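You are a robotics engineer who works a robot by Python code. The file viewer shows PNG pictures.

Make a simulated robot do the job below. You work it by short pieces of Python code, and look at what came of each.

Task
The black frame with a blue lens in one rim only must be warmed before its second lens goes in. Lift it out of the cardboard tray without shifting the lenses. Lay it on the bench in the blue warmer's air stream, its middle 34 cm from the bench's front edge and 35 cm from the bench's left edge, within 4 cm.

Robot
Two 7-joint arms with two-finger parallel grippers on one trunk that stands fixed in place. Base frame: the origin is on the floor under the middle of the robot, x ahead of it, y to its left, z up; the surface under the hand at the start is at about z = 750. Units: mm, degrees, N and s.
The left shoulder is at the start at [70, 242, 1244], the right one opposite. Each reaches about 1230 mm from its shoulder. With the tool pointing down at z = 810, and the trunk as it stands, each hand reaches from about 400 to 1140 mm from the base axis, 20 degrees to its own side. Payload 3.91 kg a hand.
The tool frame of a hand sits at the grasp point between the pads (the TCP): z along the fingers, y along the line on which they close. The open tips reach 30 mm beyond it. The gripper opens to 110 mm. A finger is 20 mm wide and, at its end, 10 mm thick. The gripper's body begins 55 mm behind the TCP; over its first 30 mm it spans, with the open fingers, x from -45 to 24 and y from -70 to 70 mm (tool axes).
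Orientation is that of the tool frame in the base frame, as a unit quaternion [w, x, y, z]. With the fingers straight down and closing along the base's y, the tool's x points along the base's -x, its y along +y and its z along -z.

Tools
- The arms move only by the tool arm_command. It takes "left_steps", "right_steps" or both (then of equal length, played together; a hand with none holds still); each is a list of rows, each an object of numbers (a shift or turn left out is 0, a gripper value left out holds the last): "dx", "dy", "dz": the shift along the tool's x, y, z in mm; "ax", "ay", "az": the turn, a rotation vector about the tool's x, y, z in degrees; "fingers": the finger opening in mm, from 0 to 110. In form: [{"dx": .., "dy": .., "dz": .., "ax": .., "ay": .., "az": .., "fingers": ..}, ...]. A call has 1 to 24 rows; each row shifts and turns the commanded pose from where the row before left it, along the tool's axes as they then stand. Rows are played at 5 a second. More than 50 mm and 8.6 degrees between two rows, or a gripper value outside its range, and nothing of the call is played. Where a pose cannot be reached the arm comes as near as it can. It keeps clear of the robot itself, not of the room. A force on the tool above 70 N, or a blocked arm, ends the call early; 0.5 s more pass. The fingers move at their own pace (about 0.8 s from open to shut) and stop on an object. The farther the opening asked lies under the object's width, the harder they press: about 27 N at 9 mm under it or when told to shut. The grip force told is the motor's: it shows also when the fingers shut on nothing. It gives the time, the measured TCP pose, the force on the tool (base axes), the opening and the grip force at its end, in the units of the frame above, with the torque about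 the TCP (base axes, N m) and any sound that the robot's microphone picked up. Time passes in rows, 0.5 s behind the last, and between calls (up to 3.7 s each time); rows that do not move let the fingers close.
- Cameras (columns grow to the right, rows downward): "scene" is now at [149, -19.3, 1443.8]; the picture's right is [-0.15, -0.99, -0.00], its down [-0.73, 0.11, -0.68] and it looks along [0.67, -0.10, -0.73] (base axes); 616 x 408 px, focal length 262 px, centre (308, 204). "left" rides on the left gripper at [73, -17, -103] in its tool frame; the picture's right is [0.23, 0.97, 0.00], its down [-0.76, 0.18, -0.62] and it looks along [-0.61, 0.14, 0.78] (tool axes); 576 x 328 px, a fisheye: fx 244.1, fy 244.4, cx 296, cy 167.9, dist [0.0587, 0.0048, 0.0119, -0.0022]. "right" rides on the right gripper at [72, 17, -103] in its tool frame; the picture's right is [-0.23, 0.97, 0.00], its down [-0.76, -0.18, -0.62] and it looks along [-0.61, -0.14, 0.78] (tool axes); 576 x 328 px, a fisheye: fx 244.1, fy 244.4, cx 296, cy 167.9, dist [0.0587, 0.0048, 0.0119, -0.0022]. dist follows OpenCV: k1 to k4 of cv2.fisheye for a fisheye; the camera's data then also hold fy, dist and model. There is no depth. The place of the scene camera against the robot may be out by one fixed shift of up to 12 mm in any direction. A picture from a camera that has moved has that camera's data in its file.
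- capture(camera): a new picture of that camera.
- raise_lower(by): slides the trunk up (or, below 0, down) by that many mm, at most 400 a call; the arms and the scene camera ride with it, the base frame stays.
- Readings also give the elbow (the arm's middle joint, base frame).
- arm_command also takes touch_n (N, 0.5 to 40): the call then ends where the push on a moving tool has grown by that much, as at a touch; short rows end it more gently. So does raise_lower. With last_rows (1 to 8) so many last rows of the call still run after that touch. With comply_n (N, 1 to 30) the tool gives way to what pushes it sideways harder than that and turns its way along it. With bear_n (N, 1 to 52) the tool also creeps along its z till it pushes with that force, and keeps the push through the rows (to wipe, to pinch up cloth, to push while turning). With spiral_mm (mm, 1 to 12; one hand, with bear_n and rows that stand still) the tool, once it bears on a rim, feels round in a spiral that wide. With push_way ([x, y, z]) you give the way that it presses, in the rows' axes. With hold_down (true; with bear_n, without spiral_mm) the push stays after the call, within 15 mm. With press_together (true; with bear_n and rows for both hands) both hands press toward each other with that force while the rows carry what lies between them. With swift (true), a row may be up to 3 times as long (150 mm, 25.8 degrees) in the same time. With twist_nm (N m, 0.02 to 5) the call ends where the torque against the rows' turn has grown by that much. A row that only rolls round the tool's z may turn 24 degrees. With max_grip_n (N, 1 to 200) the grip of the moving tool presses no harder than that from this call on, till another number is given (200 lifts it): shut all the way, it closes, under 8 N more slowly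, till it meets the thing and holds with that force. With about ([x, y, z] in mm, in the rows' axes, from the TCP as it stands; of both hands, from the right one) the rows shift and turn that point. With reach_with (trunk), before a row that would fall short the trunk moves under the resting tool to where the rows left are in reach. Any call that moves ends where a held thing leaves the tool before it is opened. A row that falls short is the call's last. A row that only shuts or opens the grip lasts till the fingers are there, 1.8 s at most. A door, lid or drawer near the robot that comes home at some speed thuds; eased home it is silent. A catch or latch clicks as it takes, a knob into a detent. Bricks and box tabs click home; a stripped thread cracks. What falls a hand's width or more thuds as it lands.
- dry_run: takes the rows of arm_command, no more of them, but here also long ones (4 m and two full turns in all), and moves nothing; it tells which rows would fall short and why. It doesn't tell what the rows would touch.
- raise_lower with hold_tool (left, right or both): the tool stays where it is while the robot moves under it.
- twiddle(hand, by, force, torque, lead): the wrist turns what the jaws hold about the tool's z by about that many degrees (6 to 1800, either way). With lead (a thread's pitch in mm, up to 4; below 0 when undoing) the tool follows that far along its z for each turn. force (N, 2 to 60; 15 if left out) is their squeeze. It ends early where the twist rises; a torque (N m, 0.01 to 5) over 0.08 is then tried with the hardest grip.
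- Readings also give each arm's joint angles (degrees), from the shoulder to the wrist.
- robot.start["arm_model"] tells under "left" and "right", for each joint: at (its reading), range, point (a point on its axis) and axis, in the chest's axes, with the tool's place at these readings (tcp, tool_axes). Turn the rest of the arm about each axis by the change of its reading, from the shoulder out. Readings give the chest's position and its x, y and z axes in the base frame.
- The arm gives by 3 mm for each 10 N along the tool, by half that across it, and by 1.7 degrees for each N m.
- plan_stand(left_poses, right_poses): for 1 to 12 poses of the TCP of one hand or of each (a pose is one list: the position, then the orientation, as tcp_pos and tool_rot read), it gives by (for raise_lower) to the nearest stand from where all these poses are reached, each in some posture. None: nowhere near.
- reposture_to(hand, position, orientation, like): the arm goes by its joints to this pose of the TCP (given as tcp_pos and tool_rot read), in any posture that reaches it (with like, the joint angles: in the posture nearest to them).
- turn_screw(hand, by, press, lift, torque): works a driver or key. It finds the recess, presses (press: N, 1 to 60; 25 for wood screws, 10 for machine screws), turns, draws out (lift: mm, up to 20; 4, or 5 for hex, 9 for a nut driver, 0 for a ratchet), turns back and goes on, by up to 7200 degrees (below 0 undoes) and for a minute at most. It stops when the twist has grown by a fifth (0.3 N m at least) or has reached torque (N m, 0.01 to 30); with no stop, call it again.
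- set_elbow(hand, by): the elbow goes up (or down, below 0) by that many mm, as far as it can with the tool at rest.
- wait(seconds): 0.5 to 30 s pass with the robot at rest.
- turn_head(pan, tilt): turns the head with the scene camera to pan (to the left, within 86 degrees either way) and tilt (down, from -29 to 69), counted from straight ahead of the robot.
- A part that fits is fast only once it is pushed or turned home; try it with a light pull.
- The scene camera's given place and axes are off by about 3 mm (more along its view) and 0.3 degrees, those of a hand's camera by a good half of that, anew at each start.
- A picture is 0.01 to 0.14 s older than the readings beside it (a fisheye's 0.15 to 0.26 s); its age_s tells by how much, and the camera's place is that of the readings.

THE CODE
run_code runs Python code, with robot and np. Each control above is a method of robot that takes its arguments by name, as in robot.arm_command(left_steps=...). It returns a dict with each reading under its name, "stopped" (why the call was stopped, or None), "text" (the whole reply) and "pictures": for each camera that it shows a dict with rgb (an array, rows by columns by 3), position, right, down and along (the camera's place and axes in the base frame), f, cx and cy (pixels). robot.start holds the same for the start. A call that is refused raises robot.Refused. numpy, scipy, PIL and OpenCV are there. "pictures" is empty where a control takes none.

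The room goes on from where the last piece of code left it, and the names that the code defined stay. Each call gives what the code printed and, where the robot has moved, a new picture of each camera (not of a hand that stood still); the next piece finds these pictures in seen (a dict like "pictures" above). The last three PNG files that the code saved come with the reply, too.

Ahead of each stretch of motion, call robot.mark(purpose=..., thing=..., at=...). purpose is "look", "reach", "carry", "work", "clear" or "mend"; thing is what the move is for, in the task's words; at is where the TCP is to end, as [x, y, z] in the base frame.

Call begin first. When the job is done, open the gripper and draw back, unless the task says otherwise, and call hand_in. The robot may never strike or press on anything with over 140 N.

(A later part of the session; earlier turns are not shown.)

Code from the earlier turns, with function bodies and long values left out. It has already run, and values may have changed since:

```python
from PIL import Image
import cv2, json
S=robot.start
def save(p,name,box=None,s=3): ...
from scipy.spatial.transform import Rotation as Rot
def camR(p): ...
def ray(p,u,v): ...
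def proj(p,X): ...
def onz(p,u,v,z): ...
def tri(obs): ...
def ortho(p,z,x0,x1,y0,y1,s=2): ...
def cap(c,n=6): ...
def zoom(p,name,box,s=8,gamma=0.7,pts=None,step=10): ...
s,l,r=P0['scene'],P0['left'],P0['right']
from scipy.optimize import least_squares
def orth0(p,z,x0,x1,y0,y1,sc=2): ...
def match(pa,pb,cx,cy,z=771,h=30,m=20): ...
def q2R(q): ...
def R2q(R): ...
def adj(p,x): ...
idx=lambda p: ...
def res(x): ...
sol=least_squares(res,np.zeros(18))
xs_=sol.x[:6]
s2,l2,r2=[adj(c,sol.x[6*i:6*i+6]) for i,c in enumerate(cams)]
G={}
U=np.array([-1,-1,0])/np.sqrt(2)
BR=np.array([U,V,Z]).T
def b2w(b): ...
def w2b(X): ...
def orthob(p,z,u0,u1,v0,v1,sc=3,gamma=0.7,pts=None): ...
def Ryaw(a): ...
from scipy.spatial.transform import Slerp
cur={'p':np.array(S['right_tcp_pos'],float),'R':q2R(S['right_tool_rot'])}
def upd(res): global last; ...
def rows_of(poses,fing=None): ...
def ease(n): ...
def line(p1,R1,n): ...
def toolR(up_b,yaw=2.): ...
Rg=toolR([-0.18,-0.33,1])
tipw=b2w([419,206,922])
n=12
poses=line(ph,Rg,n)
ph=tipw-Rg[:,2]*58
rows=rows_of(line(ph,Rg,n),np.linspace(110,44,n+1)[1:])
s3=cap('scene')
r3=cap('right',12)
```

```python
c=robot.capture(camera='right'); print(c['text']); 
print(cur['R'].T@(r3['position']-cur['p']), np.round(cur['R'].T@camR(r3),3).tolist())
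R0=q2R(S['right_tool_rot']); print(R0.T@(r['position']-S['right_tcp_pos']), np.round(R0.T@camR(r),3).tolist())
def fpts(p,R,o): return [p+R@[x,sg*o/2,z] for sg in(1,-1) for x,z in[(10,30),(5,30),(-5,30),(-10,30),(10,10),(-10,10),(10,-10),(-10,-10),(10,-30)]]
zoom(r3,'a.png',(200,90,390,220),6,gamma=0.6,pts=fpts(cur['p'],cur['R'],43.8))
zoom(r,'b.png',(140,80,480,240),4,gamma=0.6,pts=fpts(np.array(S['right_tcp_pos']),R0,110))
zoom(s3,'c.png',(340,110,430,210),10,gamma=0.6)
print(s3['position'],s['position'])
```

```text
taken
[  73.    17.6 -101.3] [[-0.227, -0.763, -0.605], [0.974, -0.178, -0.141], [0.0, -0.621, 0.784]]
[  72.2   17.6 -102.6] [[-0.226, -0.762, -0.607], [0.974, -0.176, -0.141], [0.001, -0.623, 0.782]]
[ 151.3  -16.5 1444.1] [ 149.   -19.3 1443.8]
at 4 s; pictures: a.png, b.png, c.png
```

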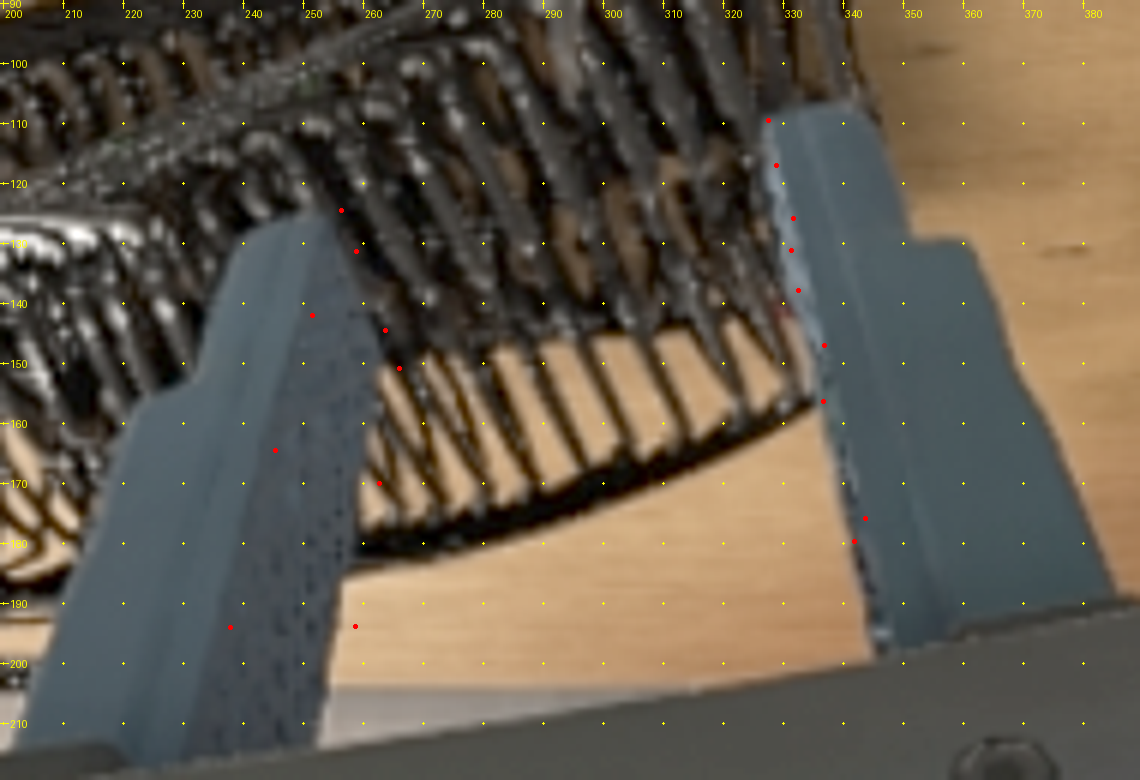

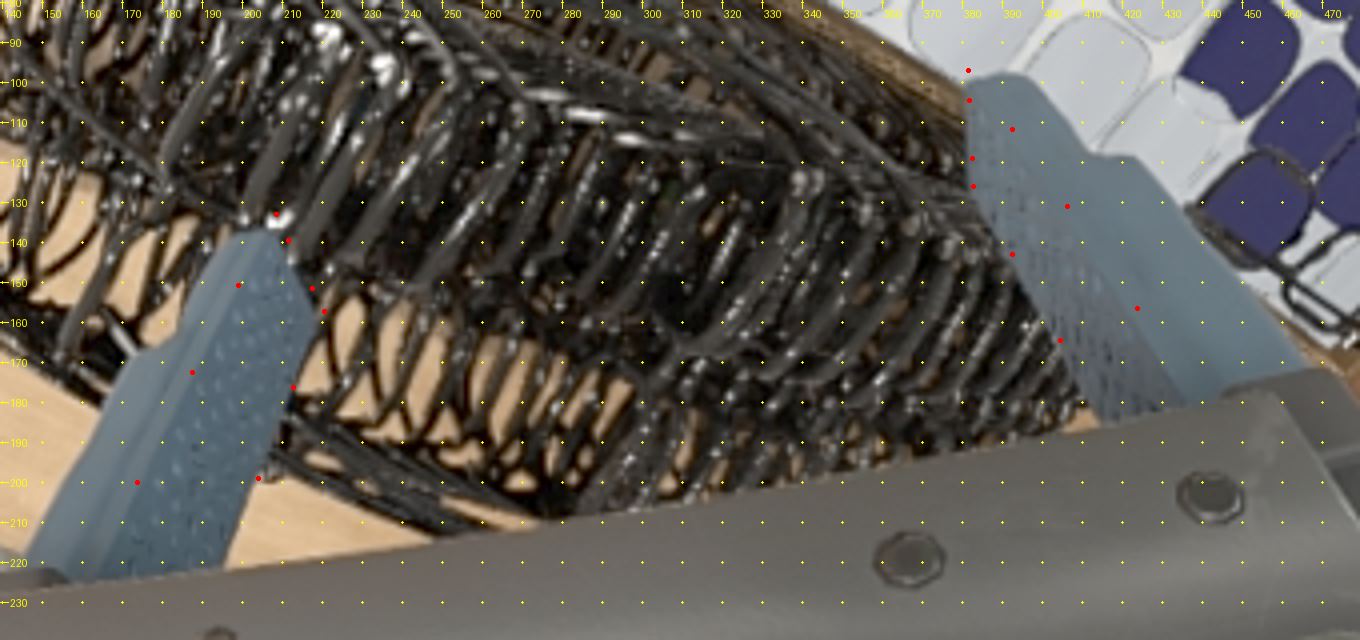

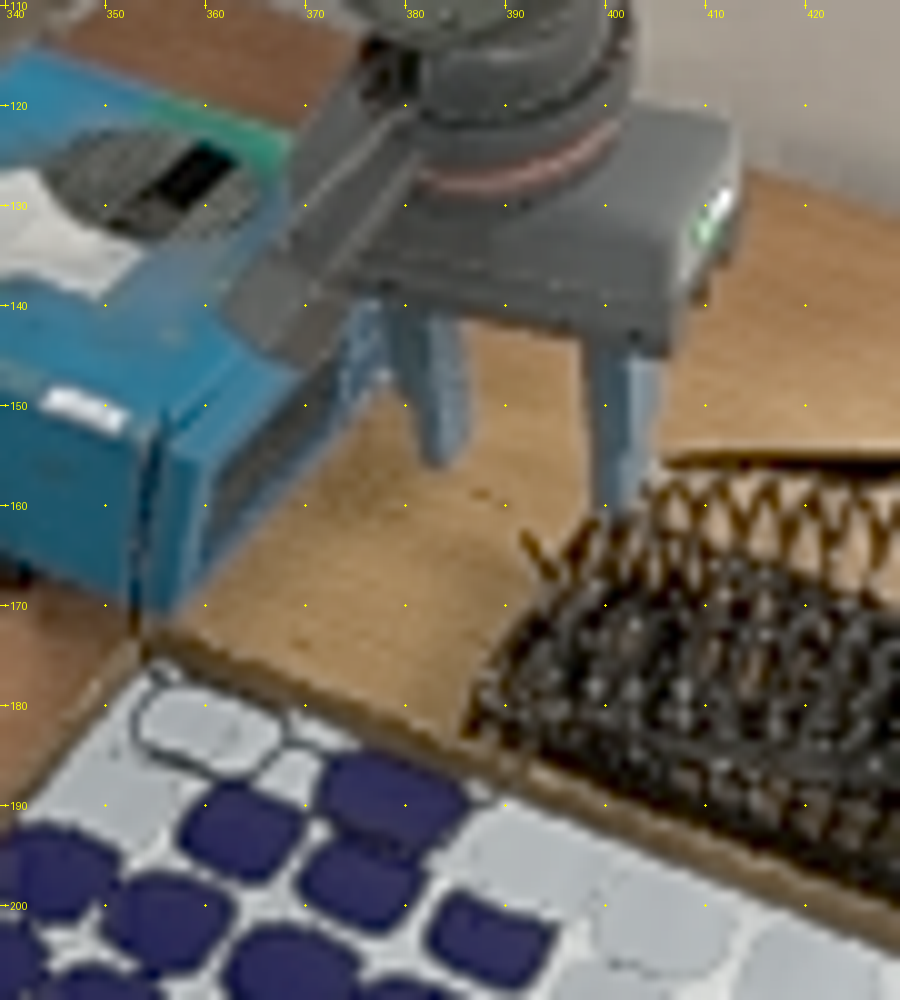

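```python
T=[b2w(b) for b in [(432.6,229.7,852.2),(429.8,223.5,879.3),(427.2,219,894.4),(424.5,213.3,908),(420.3,204.9,922.4)]]
Rg=toolR([-0.20,-0.36,1],yaw=2.5)
pg=T[-1]+Rg[:,2]*12
loc=np.array([Rg.T@(t-pg) for t in T]); 
pg=pg+Rg@[loc[1:,0].mean(),(loc[1:,1].max()+loc[1:,1].min())/2,0]
print(np.array([Rg.T@(t-pg) for t in T]),w2b(pg))
robot.mark(purpose='reach',thing='black frame with one blue lens',at=[float(x) for x in pg])
upd(robot.arm_command(right_steps=rows_of(line(pg,Rg,7),[44,40,36,32,28,24,20])))
r4=cap('right')
zoom(r4,'a.png',(200,0,520,240),4,gamma=0.6,step=20,pts=fpts(cur['p'],cur['R'],last['right_opening']))
zoom(r4,'b.png',(250,60,350,200),8,gamma=0.6)
```

```text
[[  2.8   2.3  63.4]
 [ -0.5  -0.2  35.8]
 [ -1.3  -0.6  19.9]
 [ -0.6  -0.6   4.9]
 [  2.4   0.6 -12. ]] [423.  211.1 912.2]
t 5.4 stopped None bench [422.4 211.6 909.3] F [0.6, -0.6, 0.3] T [0.0, 0.05, -0.01] open 20.5 grip 0.1 J [-60.0, 140.3, 29.6, 107.6, 83.4, -60.7, 106.9]
at 5 s; pictures: scene, right, a.png, b.png
```

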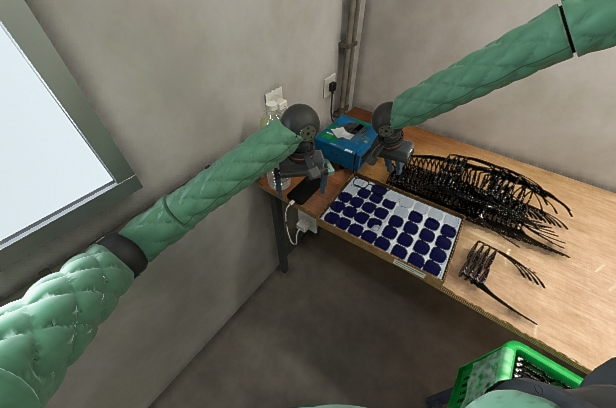

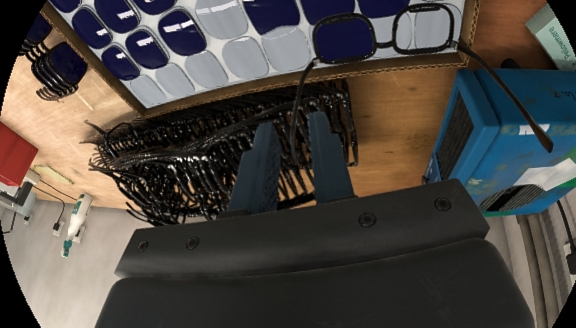

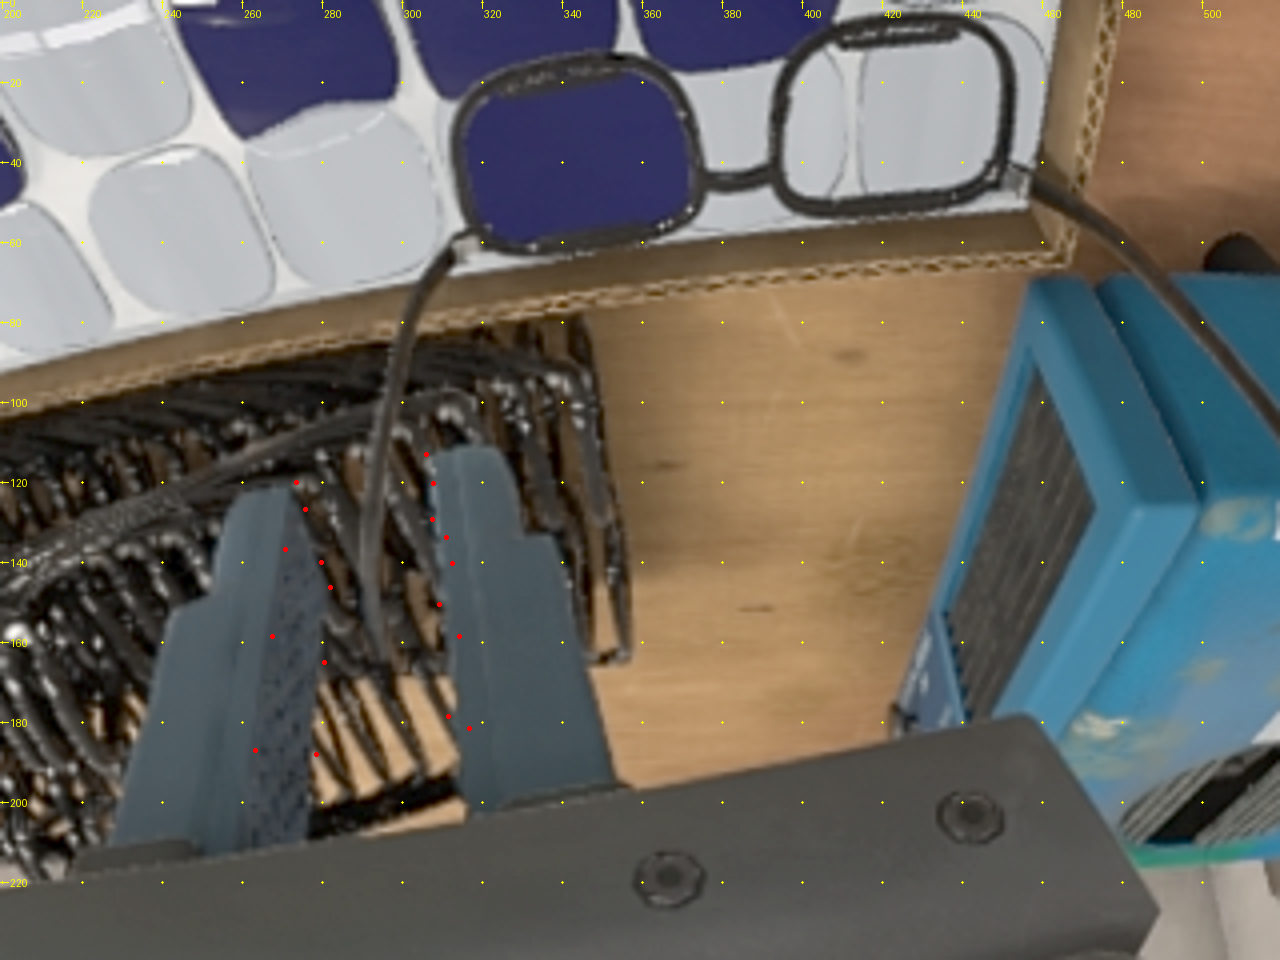

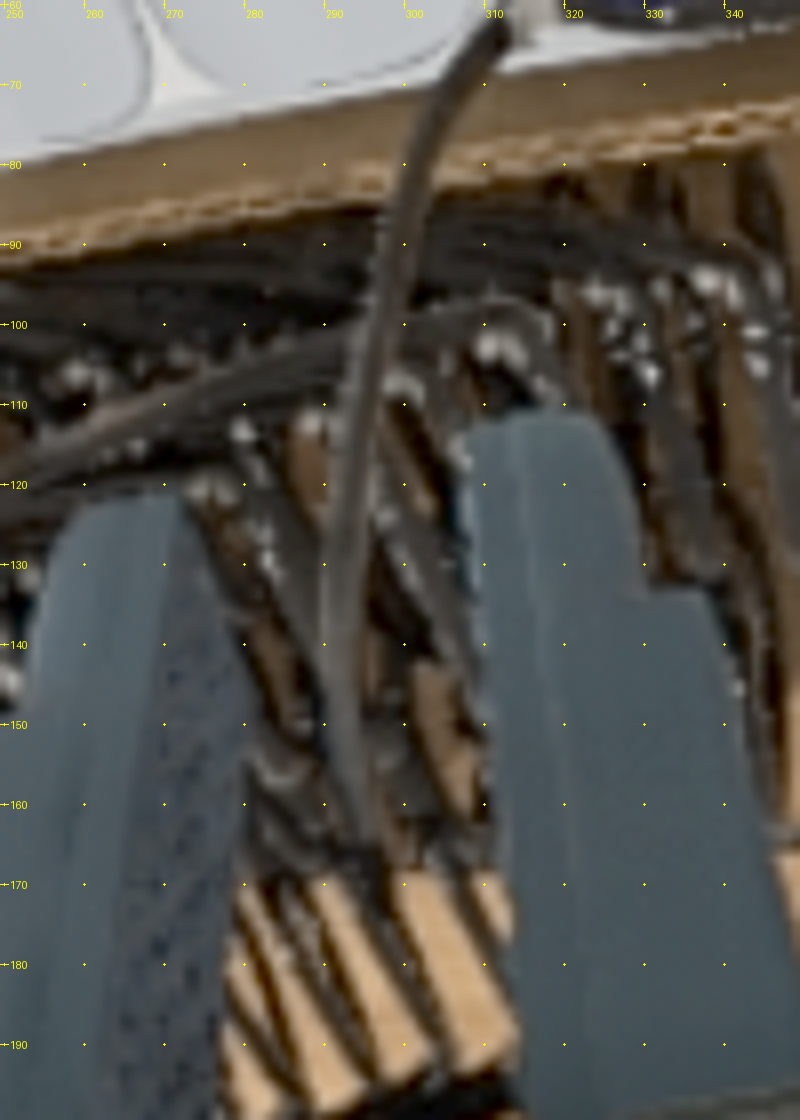

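```python
def tl(X): return cur['R'].T@(X-cur['p'])
print('cam in tool',tl(r4['position']))
X,e=tri([(r3,295,107),(r4,295,167)]); print('tip',tl(X),w2b(X),e)
print('pred',proj(r4,np.array(T)), np.array([tl(t) for t in T]))
print('axis',proj(r4,np.array([cur['p']+cur['R']@[0,0,z] for z in(30,20,10,0,-10,-15)])))
M={'spot1':[(r3,391.5,72.7),(r4,411.5,88.3),(l2,105,164.5)],'spot2':[(r3,376.5,131),(r4,388.5,151.7),(l2,74.5,185.5)],'spot3':[(r3,354.5,98),(r4,365,115.7),(l2,73.5,155)],
'bridge':[(r3,363,35.3),(r4,384,44.7),(l2,98,136.5)],'hR':[(r3,311,49),(r4,316,60.5),(l2,63.5,109.5)],'hL':[(r3,419.5,33),(r4,453.5,44.5)],'traycorner':[(r3,432,49.5),(r4,467,66)],'warmerTop':[(r3,441.5,92),(r4,479,125)],'warmerBot':[(r3,425,53.5),(r4,457,70)],'pile':[(r3,333.5,65),(r4,343.5,78)]}
for k,o in M.items():
    X,e=tri(o[:2]); print(k,w2b(X),e,end=' ')
    if len(o)>2: X,e=tri(o); print(w2b(X),e,end='')
    print()
Image.fromarray(orthob(r4,760,180,520,160,520)).save('c.png')
```

```text
cam in tool [  74.7   18.8 -104.3]
tip [ 0.9 -0.5 -8.2] [421.4 208.1 916.7] [array([ 2.2, -0.1]), array([-3.2,  0.1])]
pred [[294.3 107.5]
 [291.7 130.3]
 [291.1 144.7]
 [290.4 158.5]
 [290.9 173.7]] [[  1.6   0.8  60.7]
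 [ -1.3  -1.6  33. ]
 [ -2.   -1.9  17.1]
 [ -1.1  -1.8   2.1]
 [  2.1  -0.5 -14.7]]
axis [[293.6 130.4]
 [293.5 138.8]
 [293.3 148.1]
 [293.2 158.7]
 [293.1 170.6]
 [293.  177.1]]
spot1 [321.9 304.8 756. ] [array([ 0.6, -0.6]), array([-0.7,  0.7])] [319.1 312.4 747. ] [array([ 1.3, -0.1]), array([-0.6,  0.5]), array([-0.3, -0.6])]
spot2 [342.4 428.3 759.3] [array([ 0.8, -0.4]), array([-0.8,  0.4])] [339.6 440.4 750.9] [array([1.7, 0.3]), array([-0.2,  0.3]), array([-0.5, -1.3])]
spot3 [377.9 353.5 750.9] [array([ 0.7, -0.4]), array([-0.7,  0.5])] [376.8 354.2 750.8] [array([ 1.3, -0.2]), array([0. , 0.8]), array([-0.5, -1.1])]
bridge [362.6 215.9 803.8] [array([ 0.6, -1.1]), array([-0.8,  1.5])] [358.5 233.1 774.1] [array([ 2.4, -0.2]), array([-1. ,  0.5]), array([-0.7, -1.1])]
hR [421.6 232.5 792. ] [array([ 1.3, -0.8]), array([-1.6,  1.1])] [423.4 239.4 780.9] [array([ 1.4, -0.5]), array([-1.6,  0.5]), array([-0.1,  0. ])]
hL [297.1 227.4 786.4] [array([ 0.3, -0.5]), array([-0.4,  0.7])] 
traycorner [281.4 246.7 791.8] [array([ 0.4, -0.4]), array([-0.5,  0.6])] 
warmerTop [282.9 266.2 845.9] [array([ 0.3, -0.1]), array([-0.4,  0.1])] 
warmerBot [287.3 255.8 786. ] [array([ 0.4, -0.4]), array([-0.5,  0.5])] 
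pile [400.7 274.2 768.8] [array([ 1.2, -1. ]), array([-1.5,  1.2])]
at 5 s; pictures: c.png
```

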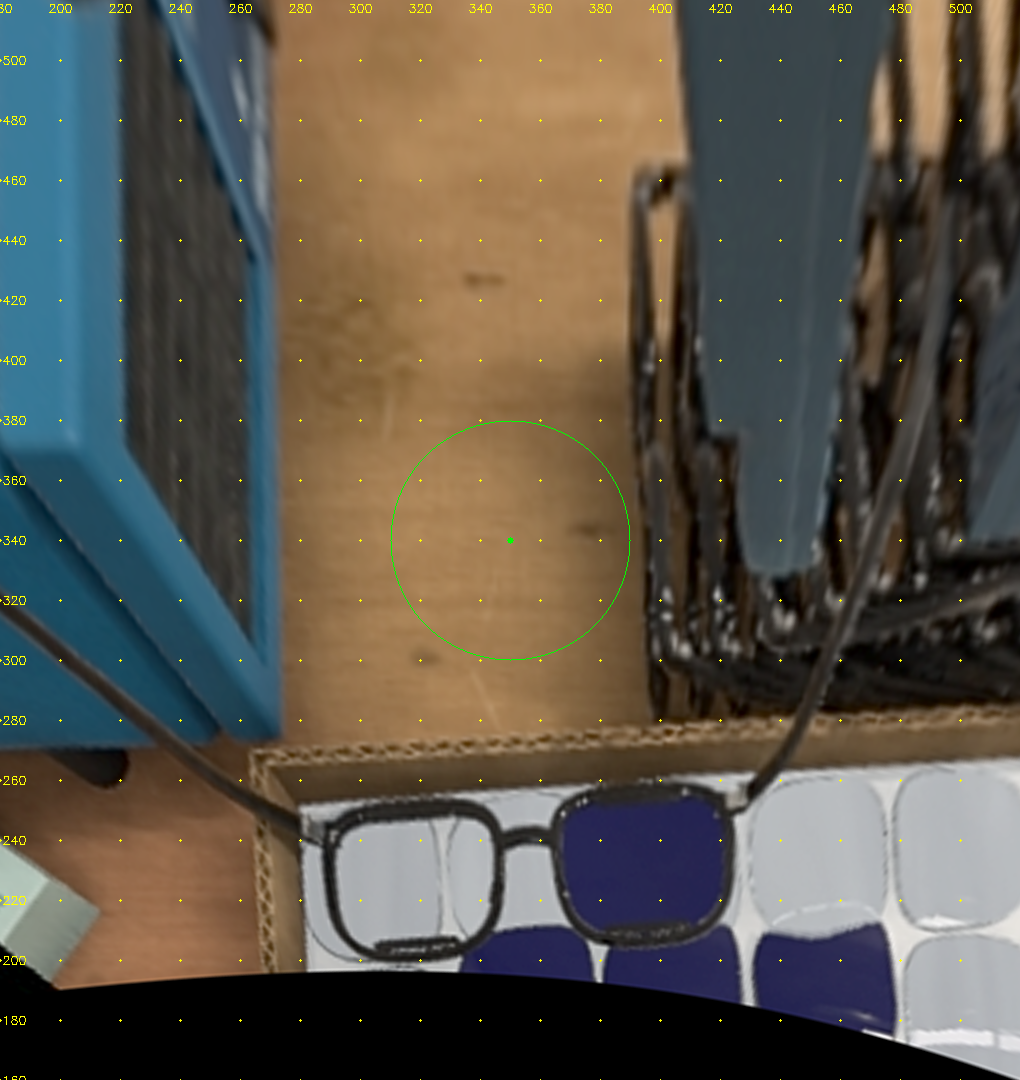

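```python
upd(robot.arm_command(right_steps=[{'fingers':12},{'fingers':0},{}],max_grip_n=16))
r5=cap('right')
zoom(r5,'a.png',(200,0,576,240),3,gamma=0.6,step=20)
print(tl(r5['position']))
```

```text
t 7.1 stopped None bench [422.6 212.1 909.4] F [0.0, -0.2, 0.7] T [0.0, 0.02, 0.03] open 2.2 grip 17.0 J [-60.0, 140.5, 29.5, 107.6, 83.2, -60.8, 107.1]
[  74.3   17.8 -104.1]
at 7 s; pictures: scene, right, a.png
```

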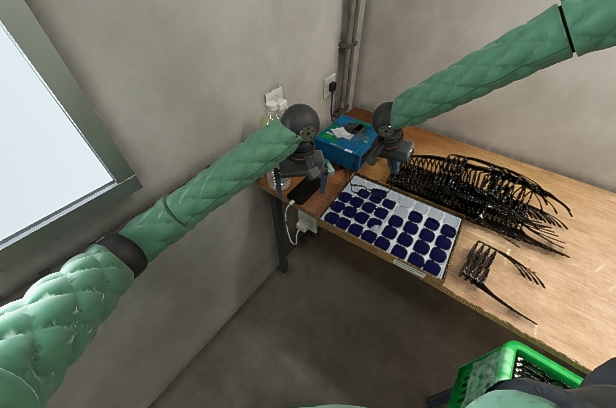

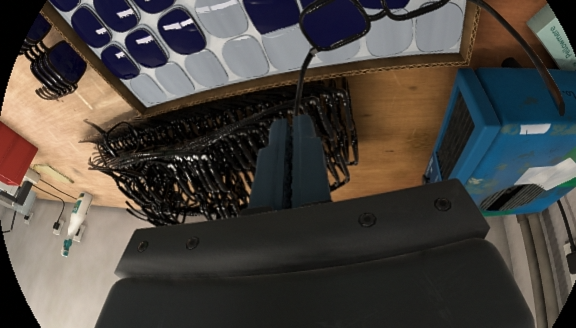

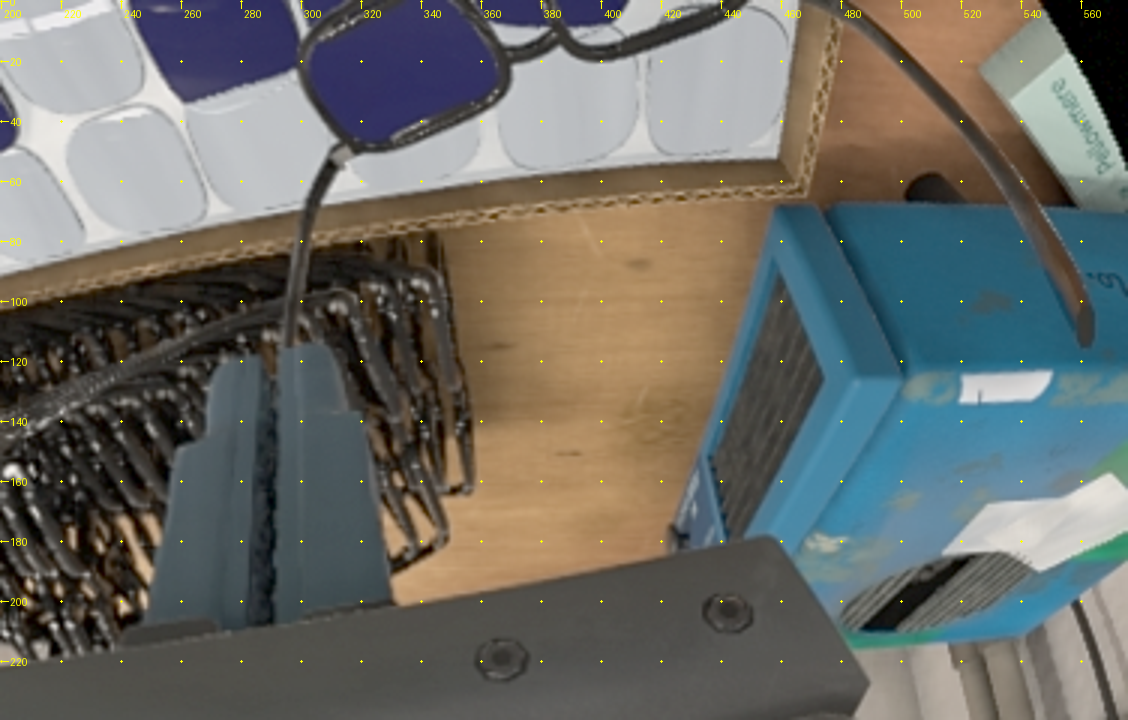

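```python
s5=cap('scene'); l5=cap('left')
zoom(l5,'a.png',(0,30,190,200),6)
zoom(l,'b.png',(0,30,190,200),6)
zoom(s5,'c.png',(330,130,430,220),10)
```

```text
at 7 s; pictures: a.png, b.png, c.png
```

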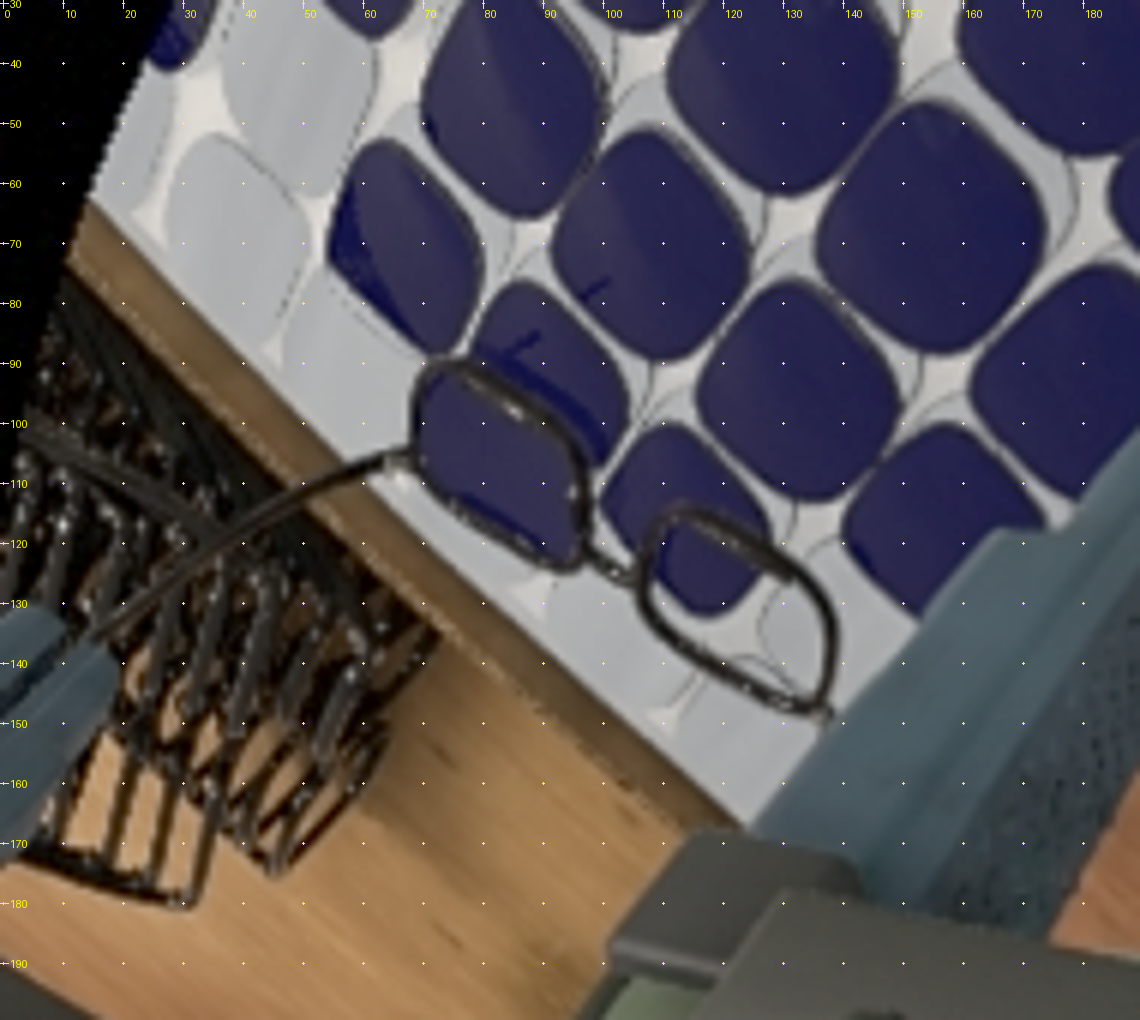

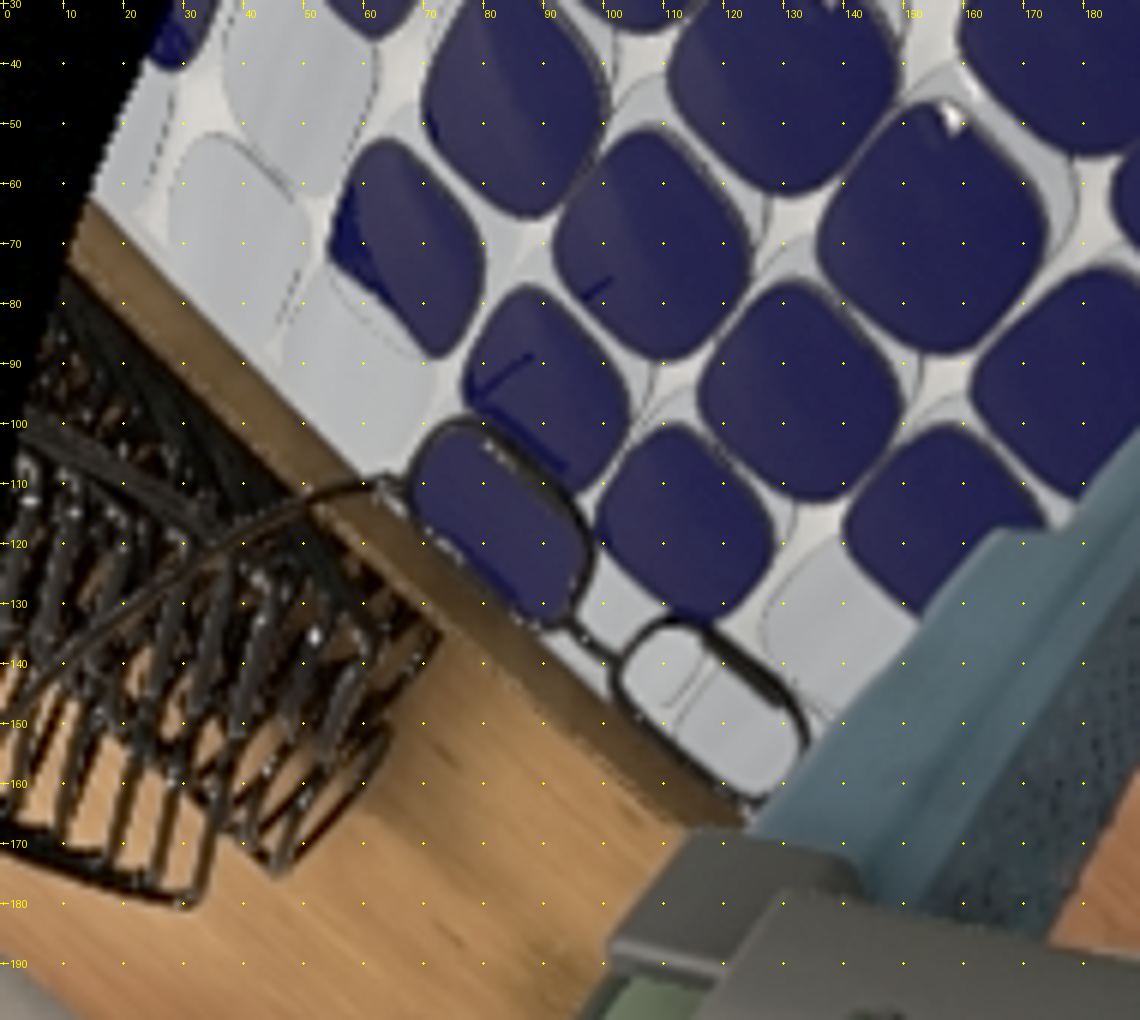

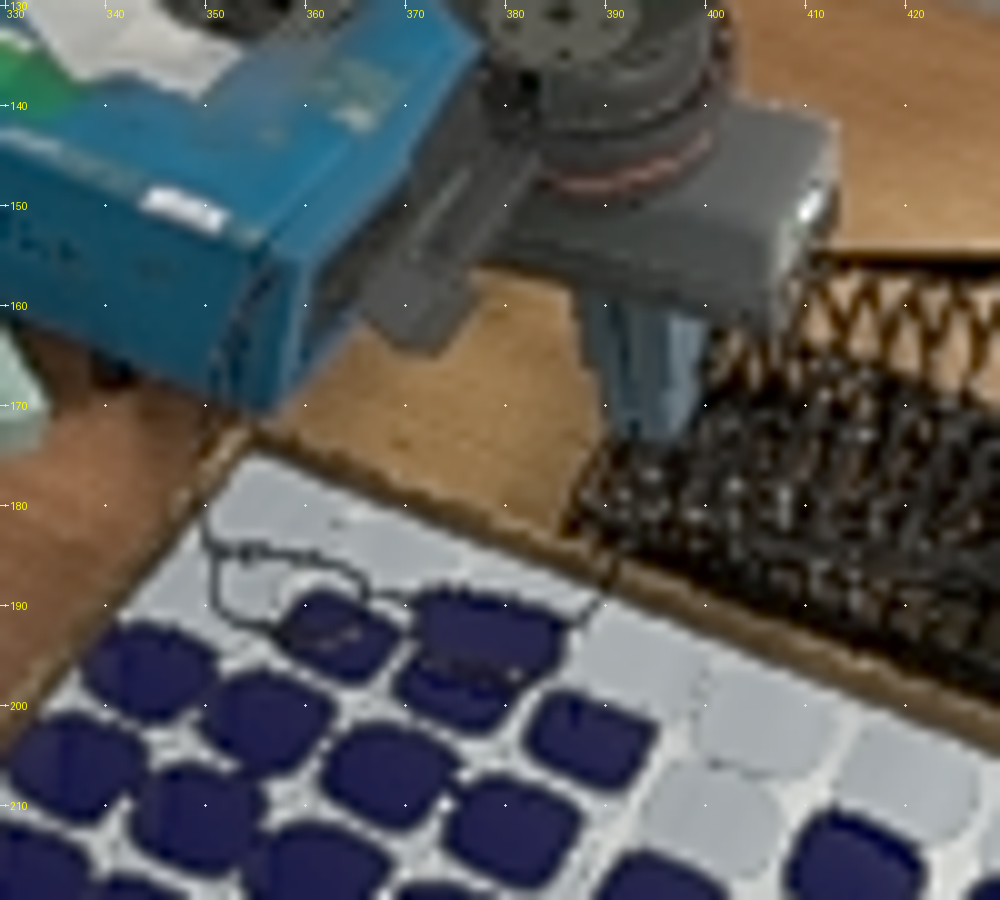

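```python
xl=sol.x[6:12]
l5a=adj(l5,xl); s5a=adj(s5,xs_)
A0={'hR':[(s2,387.5,189),(l2,63.5,109.5),(r2,437,132),(r4,316,60.5)],
'br':[(s2,370,184),(l2,98,136.5),(r2,459.5,146.5),(r4,384,44.7)],
'hL':[(s2,354.5,175),(r2,477,164.5),(r4,453.5,44.5)],
'tL':[(s2,355,151.5),(r2,540.5,204),(r4,549.5,146)]}
A1={'hR':[(s5a,387,192),(l5a,65.5,106.3),(r5,313.5,51.5)],
'br':[(s5a,368,189),(l5a,101,124),(r5,377,16)],
'hL':[(s5a,350.5,183.5),(l5a,136,148.5)],
'tL':[(s5a,356.5,155),(r5,561.5,108.5)]}
B0={};B1={}
for k in A0:
    B0[k],e0=tri(A0[k]);B1[k],e1=tri(A1[k]); print(k,w2b(B0[k]),e0,'->',w2b(B1[k]),e1)
B0['grip']=T[3]
def fitpose(A,extra=()):
    c0=B0['br']
    def f(x):
        R=Rot.from_rotvec(x[3:]).as_matrix(); out=[]
        for k,o in A.items():
            X=R@(B0[k]-c0)+x[:3]
            for p,u,v in o: out+=list(proj(p,X)-[u,v])
        for k,Xw,sg in extra: out+=list((R@(B0[k]-c0)+x[:3]-Xw)/sg)
        return np.array(out)
    so=least_squares(f,np.r_[c0,0,0,0],x_scale=[10,10,10,.1,.1,.1]); print('res',so.fun)
    return so.x[:3],Rot.from_rotvec(so.x[3:]).as_matrix()
c1,R1=fitpose(A1,[('grip',T[3],2.5)])
print(w2b(c1),'rot (bench zyx)',Rot.from_matrix(BR.T@R1@BR).as_euler('ZYX',degrees=True))
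# rim outline at rest, for levelling
for nm,o in {'rimR bottom':[(l2,86.5,105.5),(r2,461.5,120.5),(r4,339,16)],'rimR top':[(l2,77.5,125),(r2,445,141.5),(r4,346,60.5)],'rimL bottom':[(l2,123.5,139.5),(r2,483.5,141.5),(r4,425,5)],'rimL top':[(l2,113,155.5),(r2,466,159),(r4,422,51)]}.items():
    X,e=tri(o); print(nm,w2b(X),e)
```

```text
hR [422.8 242.4 778.5] [array([0.2, 0.6]), array([0.6, 0.7]), array([0.7, 0.1]), array([-0.2,  1.7])] -> [423.8 232.1 777.7] [array([ 0.2, -0.3]), array([ 0.4, -0.7]), array([ 0.4, -0.4])]
br [356.6 235.1 773.2] [array([0.1, 0.3]), array([0.1, 0.1]), array([ 0.3, -0.4]), array([0.9, 1.6])] -> [363.8 202.4 778.7] [array([0.4, 0.1]), array([-0. ,  0.1]), array([ 1.8, -0.8])]
hL [289.8 235.8 778.4] [array([0.2, 1.1]), array([ 0.5, -0.1]), array([2.5, 3.8])] -> [302.5 175.5 790.4] [array([-0.1,  0.4]), array([-0.5,  0.9])]
tL [292.5 197.1 916.5] [array([ 0.1, -0.2]), array([-0.2, -0.3]), array([ 1. , -0.5])] -> [308.3 171.6 921.1] [array([-0.2,  0.8]), array([1.1, 7. ])]
res [ 0.6 -0.1  0.1 -1.3 -0.8  0.1  0.8  0.8  1.2 -0.7  0.6  0.8  0.7  0.6
  0.6  1.5 -0.6  1.6  0.7 -0.1  0.6 -4.1  0.1]
[364.  207.  771.9] rot (bench zyx) [16.4  0.1 -7.2]
rimR bottom [397.2 201.9 773.5] [array([1.3, 0.2]), array([0.5, 0. ]), array([-2.1,  1.7])]
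rimR top [393.5 246.3 776.1] [array([-0.1, -0.6]), array([0.1, 0.1]), array([0.6, 0.4])]
rimL bottom [323.3 197.2 774.2] [array([0.4, 0.7]), array([ 0.3, -1.1]), array([-0.6,  2. ])]
rimL top [319.6 243.5 772.7] [array([-0.1, -0.3]), array([-0. , -0.5]), array([0.9, 1.1])]
at 7 s; pictures: none, as the robot has not moved
```

```python
zoom(r4,'a.png',(280,0,576,170),5,gamma=0.6)
zoom(r5,'b.png',(280,0,576,170),5,gamma=0.6)
def shift(a,b,box):
    g=lambda p: p['rgb'][box[1]:box[3],box[0]:box[2]].mean(2).astype(np.float32)
    w=cv2.createHanningWindow((box[2]-box[0],box[3]-box[1]),cv2.CV_32F)
    return cv2.phaseCorrelate(g(a),g(b),w)
print(shift(r4,r5,(100,10,280,120)),shift(r4,r5,(420,80,490,180)),shift(l,l5,(120,10,250,90)),shift(s,s5,(380,200,460,270)))
```

```text
((-0.3098982299989643, -1.2308536325833828), 1.054319207933214) ((0.49704808670766454, -0.6438126914866302), 0.8943699595663283) ((0.3876967999397891, -0.005298050865604864), 0.7337640587488811) ((0.40354937880979236, 0.2965389773331353), 0.9511862152152591)
at 7 s; pictures: a.png, b.png
```

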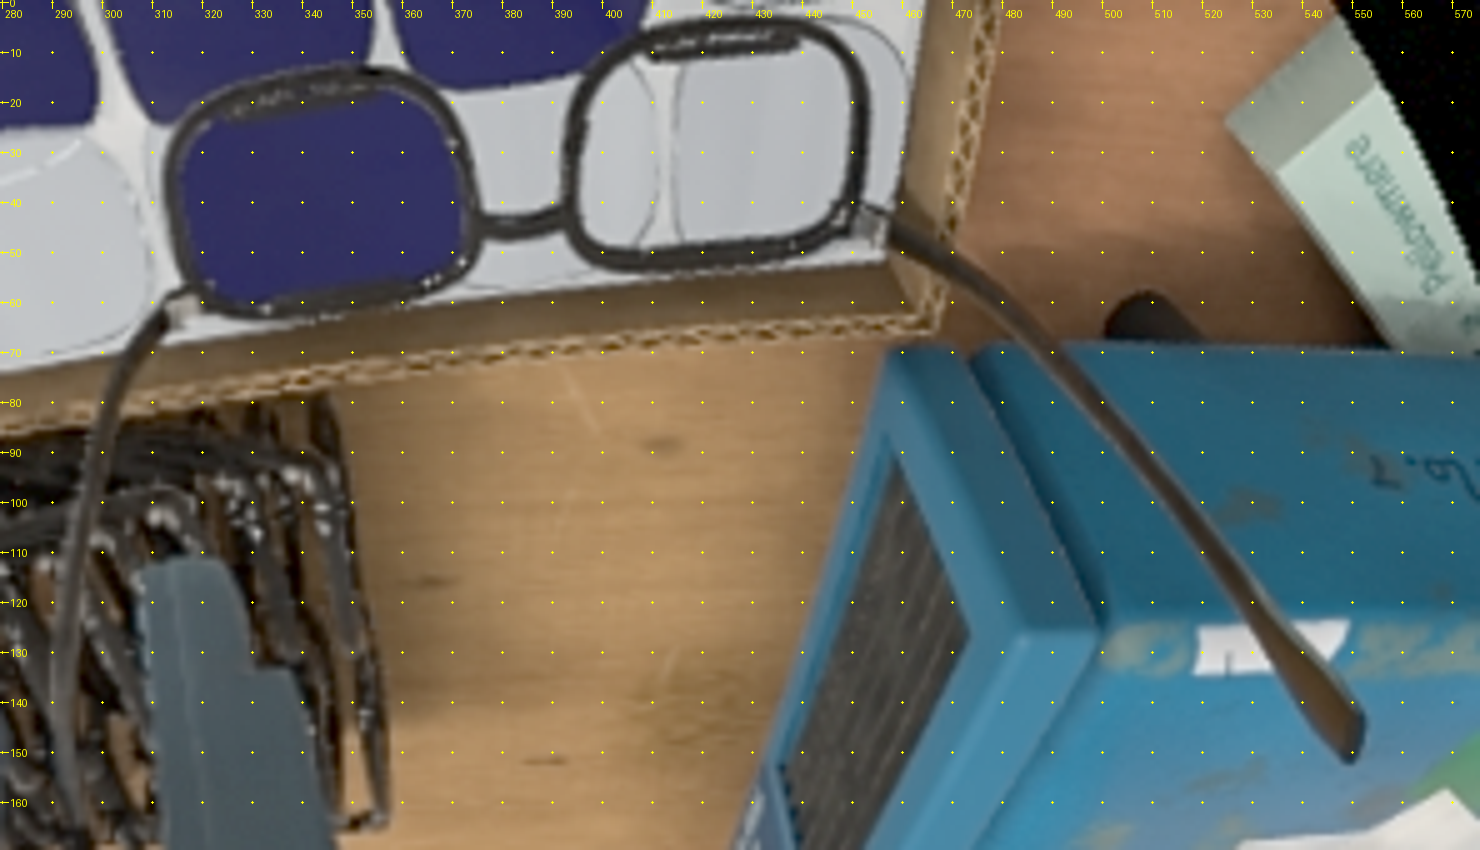

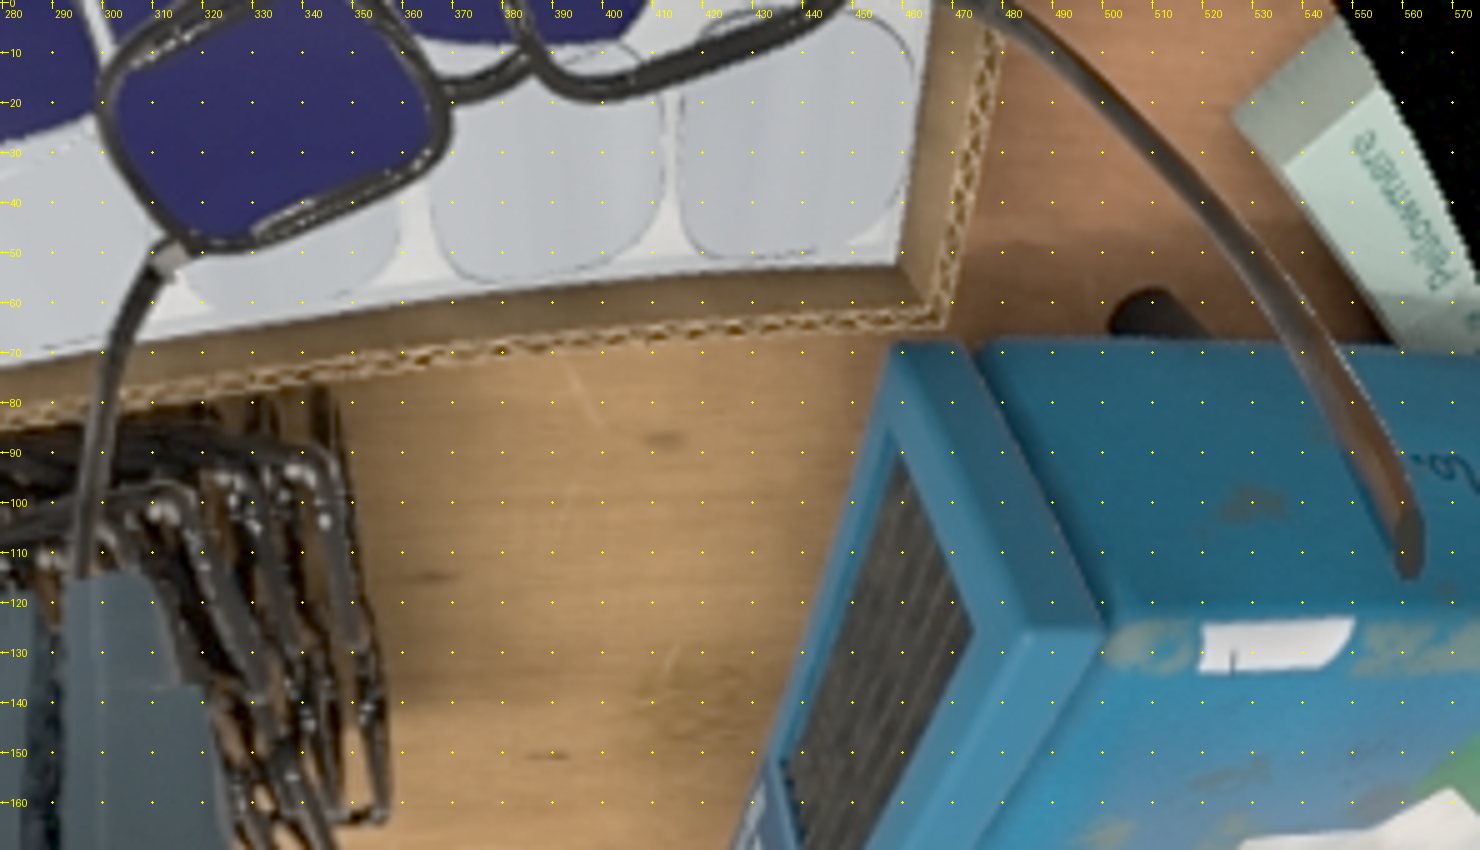

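```python
rimR=[(374.5,44.5),(372.5,35),(369,25),(363,17),(355,14),(345,14.3),(333,16.5),(322,20.5),(315.5,28),(313.5,37),(315,47),(318,57),(323,61),(331,62.3),(346,60.5),(360,58),(369,55.5),(374,51)]
rimL=[(393.5,42.5),(393.5,32),(395.5,20),(400,12),(408,7),(420,4.5),(433,4),(443,5.5),(449,11),(451.7,20),(451.5,30),(450,40),(447,46),(440,49),(425,50.7),(410,52),(401,52),(395.5,49)]
RR=np.array([onz(r4,*q,774) for q in rimR]); RL=np.array([onz(r4,*q,774) for q in rimL])
B0['rRc']=(RR.max(0)+RR.min(0))/2; B0['rLc']=(RL.max(0)+RL.min(0))/2
D=[(B0['hR'],r4,(315,61.5),(313,52)),(RR[0],r4,(374.5,44.5),(367,17.3)),(RL[0],r4,(393.5,42.5),(385.5,10.5)),(B0['tL'],r4,(550.5,147),(561.5,108.5)),
(B0['hR'],l2,(63.5,109.5),(65.5,106.3)),(B0['br'],l2,(98,136.5),(101,124)),(B0['rLc'],l2,(118,148),(122,131)),(B0['rRc'],l2,(83,116.5),(82.5,107)),(b2w([323.3,197.2,774.2]),l2,(123.5,139.5),(124.5,120)),
(B0['hR'],s2,(387.5,189),(387,192)),(B0['br'],s2,(370,184),(368,189)),(B0['hL'],s2,(354.5,175.5),(350.5,183.5)),(B0['rLc'],s2,(360,182.5),(358.5,189.5))]
bg={id(r4):(0.3,-1),id(l2):(0.3,0),id(s2):(.3,.3)}
c0=B0['br']
def f(x):
    R=Rot.from_rotvec(x[3:]).as_matrix(); out=[]
    for X,p,a,b in D: out+=list(proj(p,R@(X-c0)+x[:3])-proj(p,X)-(np.array(b)-a-np.array(bg[id(p)])))
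    out.append((cur['R'].T@(R@(T[3]-c0)+x[:3]-T[3]))[1]/1.5)
    return np.array(out)
so=least_squares(f,np.r_[c0,0,0,0],x_scale=[10,10,10,.1,.1,.1]); print(so.fun)
c1,R1=so.x[:3],Rot.from_rotvec(so.x[3:]).as_matrix()
mv=lambda X:(np.asarray(X)-c0)@R1.T+c1
print(w2b(c1),Rot.from_matrix(BR.T@R1@BR).as_euler('ZYX',degrees=True),'in tool',np.degrees(cur['R'].T@so.x[3:]))
for k in B0: print(k,w2b(B0[k]),w2b(mv(B0[k])))
print([tl(x) for x in mv(T)])
W0=np.vstack([RR,RL,T,[B0[k] for k in('hR','hL','tL','br')]])
zoom(l5a,'a.png',(0,60,190,200),6,pts=mv(W0)); zoom(r5,'b.png',(280,0,576,190),4,pts=mv(W0)); zoom(s5a,'c.png',(330,130,430,220),10,pts=mv(W0))
print(w2b(mv(W0[:36]))[:,2])
```

```text
[ 0.   0.7 -1.1  1.8 -0.6  0.6  0.8  0.6  0.5 -0.7  2.4 -0.3  1.9 -0.7
  1.5  0.   0.6 -1.2 -0.  -1.   0.2  0.5 -0.1  0.5 -0.3  0.2 -1.8]
[362.9 207.1 771.7] [17.4 -0.6 -7.9] in tool [ -4.3   4.4 -18. ]
hR [422.8 242.4 778.5] [423.6 234.6 776.6]
br [356.6 235.1 773.2] [362.9 207.1 771.7]
hL [289.8 235.8 778.4] [298.7 188.5 776.1]
tL [292.5 197.1 916.5] [305.8 170.3 918.2]
grip [424.5 213.3 908. ] [427.4 224.  908.9]
rRc [394.1 226.  774. ] [401.3 209.9 774.1]
rLc [322.7 220.8 774. ] [334.7 183.6 774.1]
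[array([-2.1,  0.7, 63.1]), array([-8.2, -2.2, 36. ]), array([-10.4,  -3.2,  20.2]), array([-10.9,  -4.4,   5.3]), array([ -9. ,  -5.1, -11.8])]
[773.  774.4 775.8 777.  777.5 777.7 777.7 777.5 776.7 775.5 774.1 772.5
 771.7 771.3 771.2 771.3 771.5 772.1 773.  774.5 776.  777.  777.5 777.7
 777.6 777.3 776.6 775.4 774.1 772.6 771.8 771.4 771.3 771.3 771.4 772. ]
at 7 s; pictures: a.png, b.png, c.png
```

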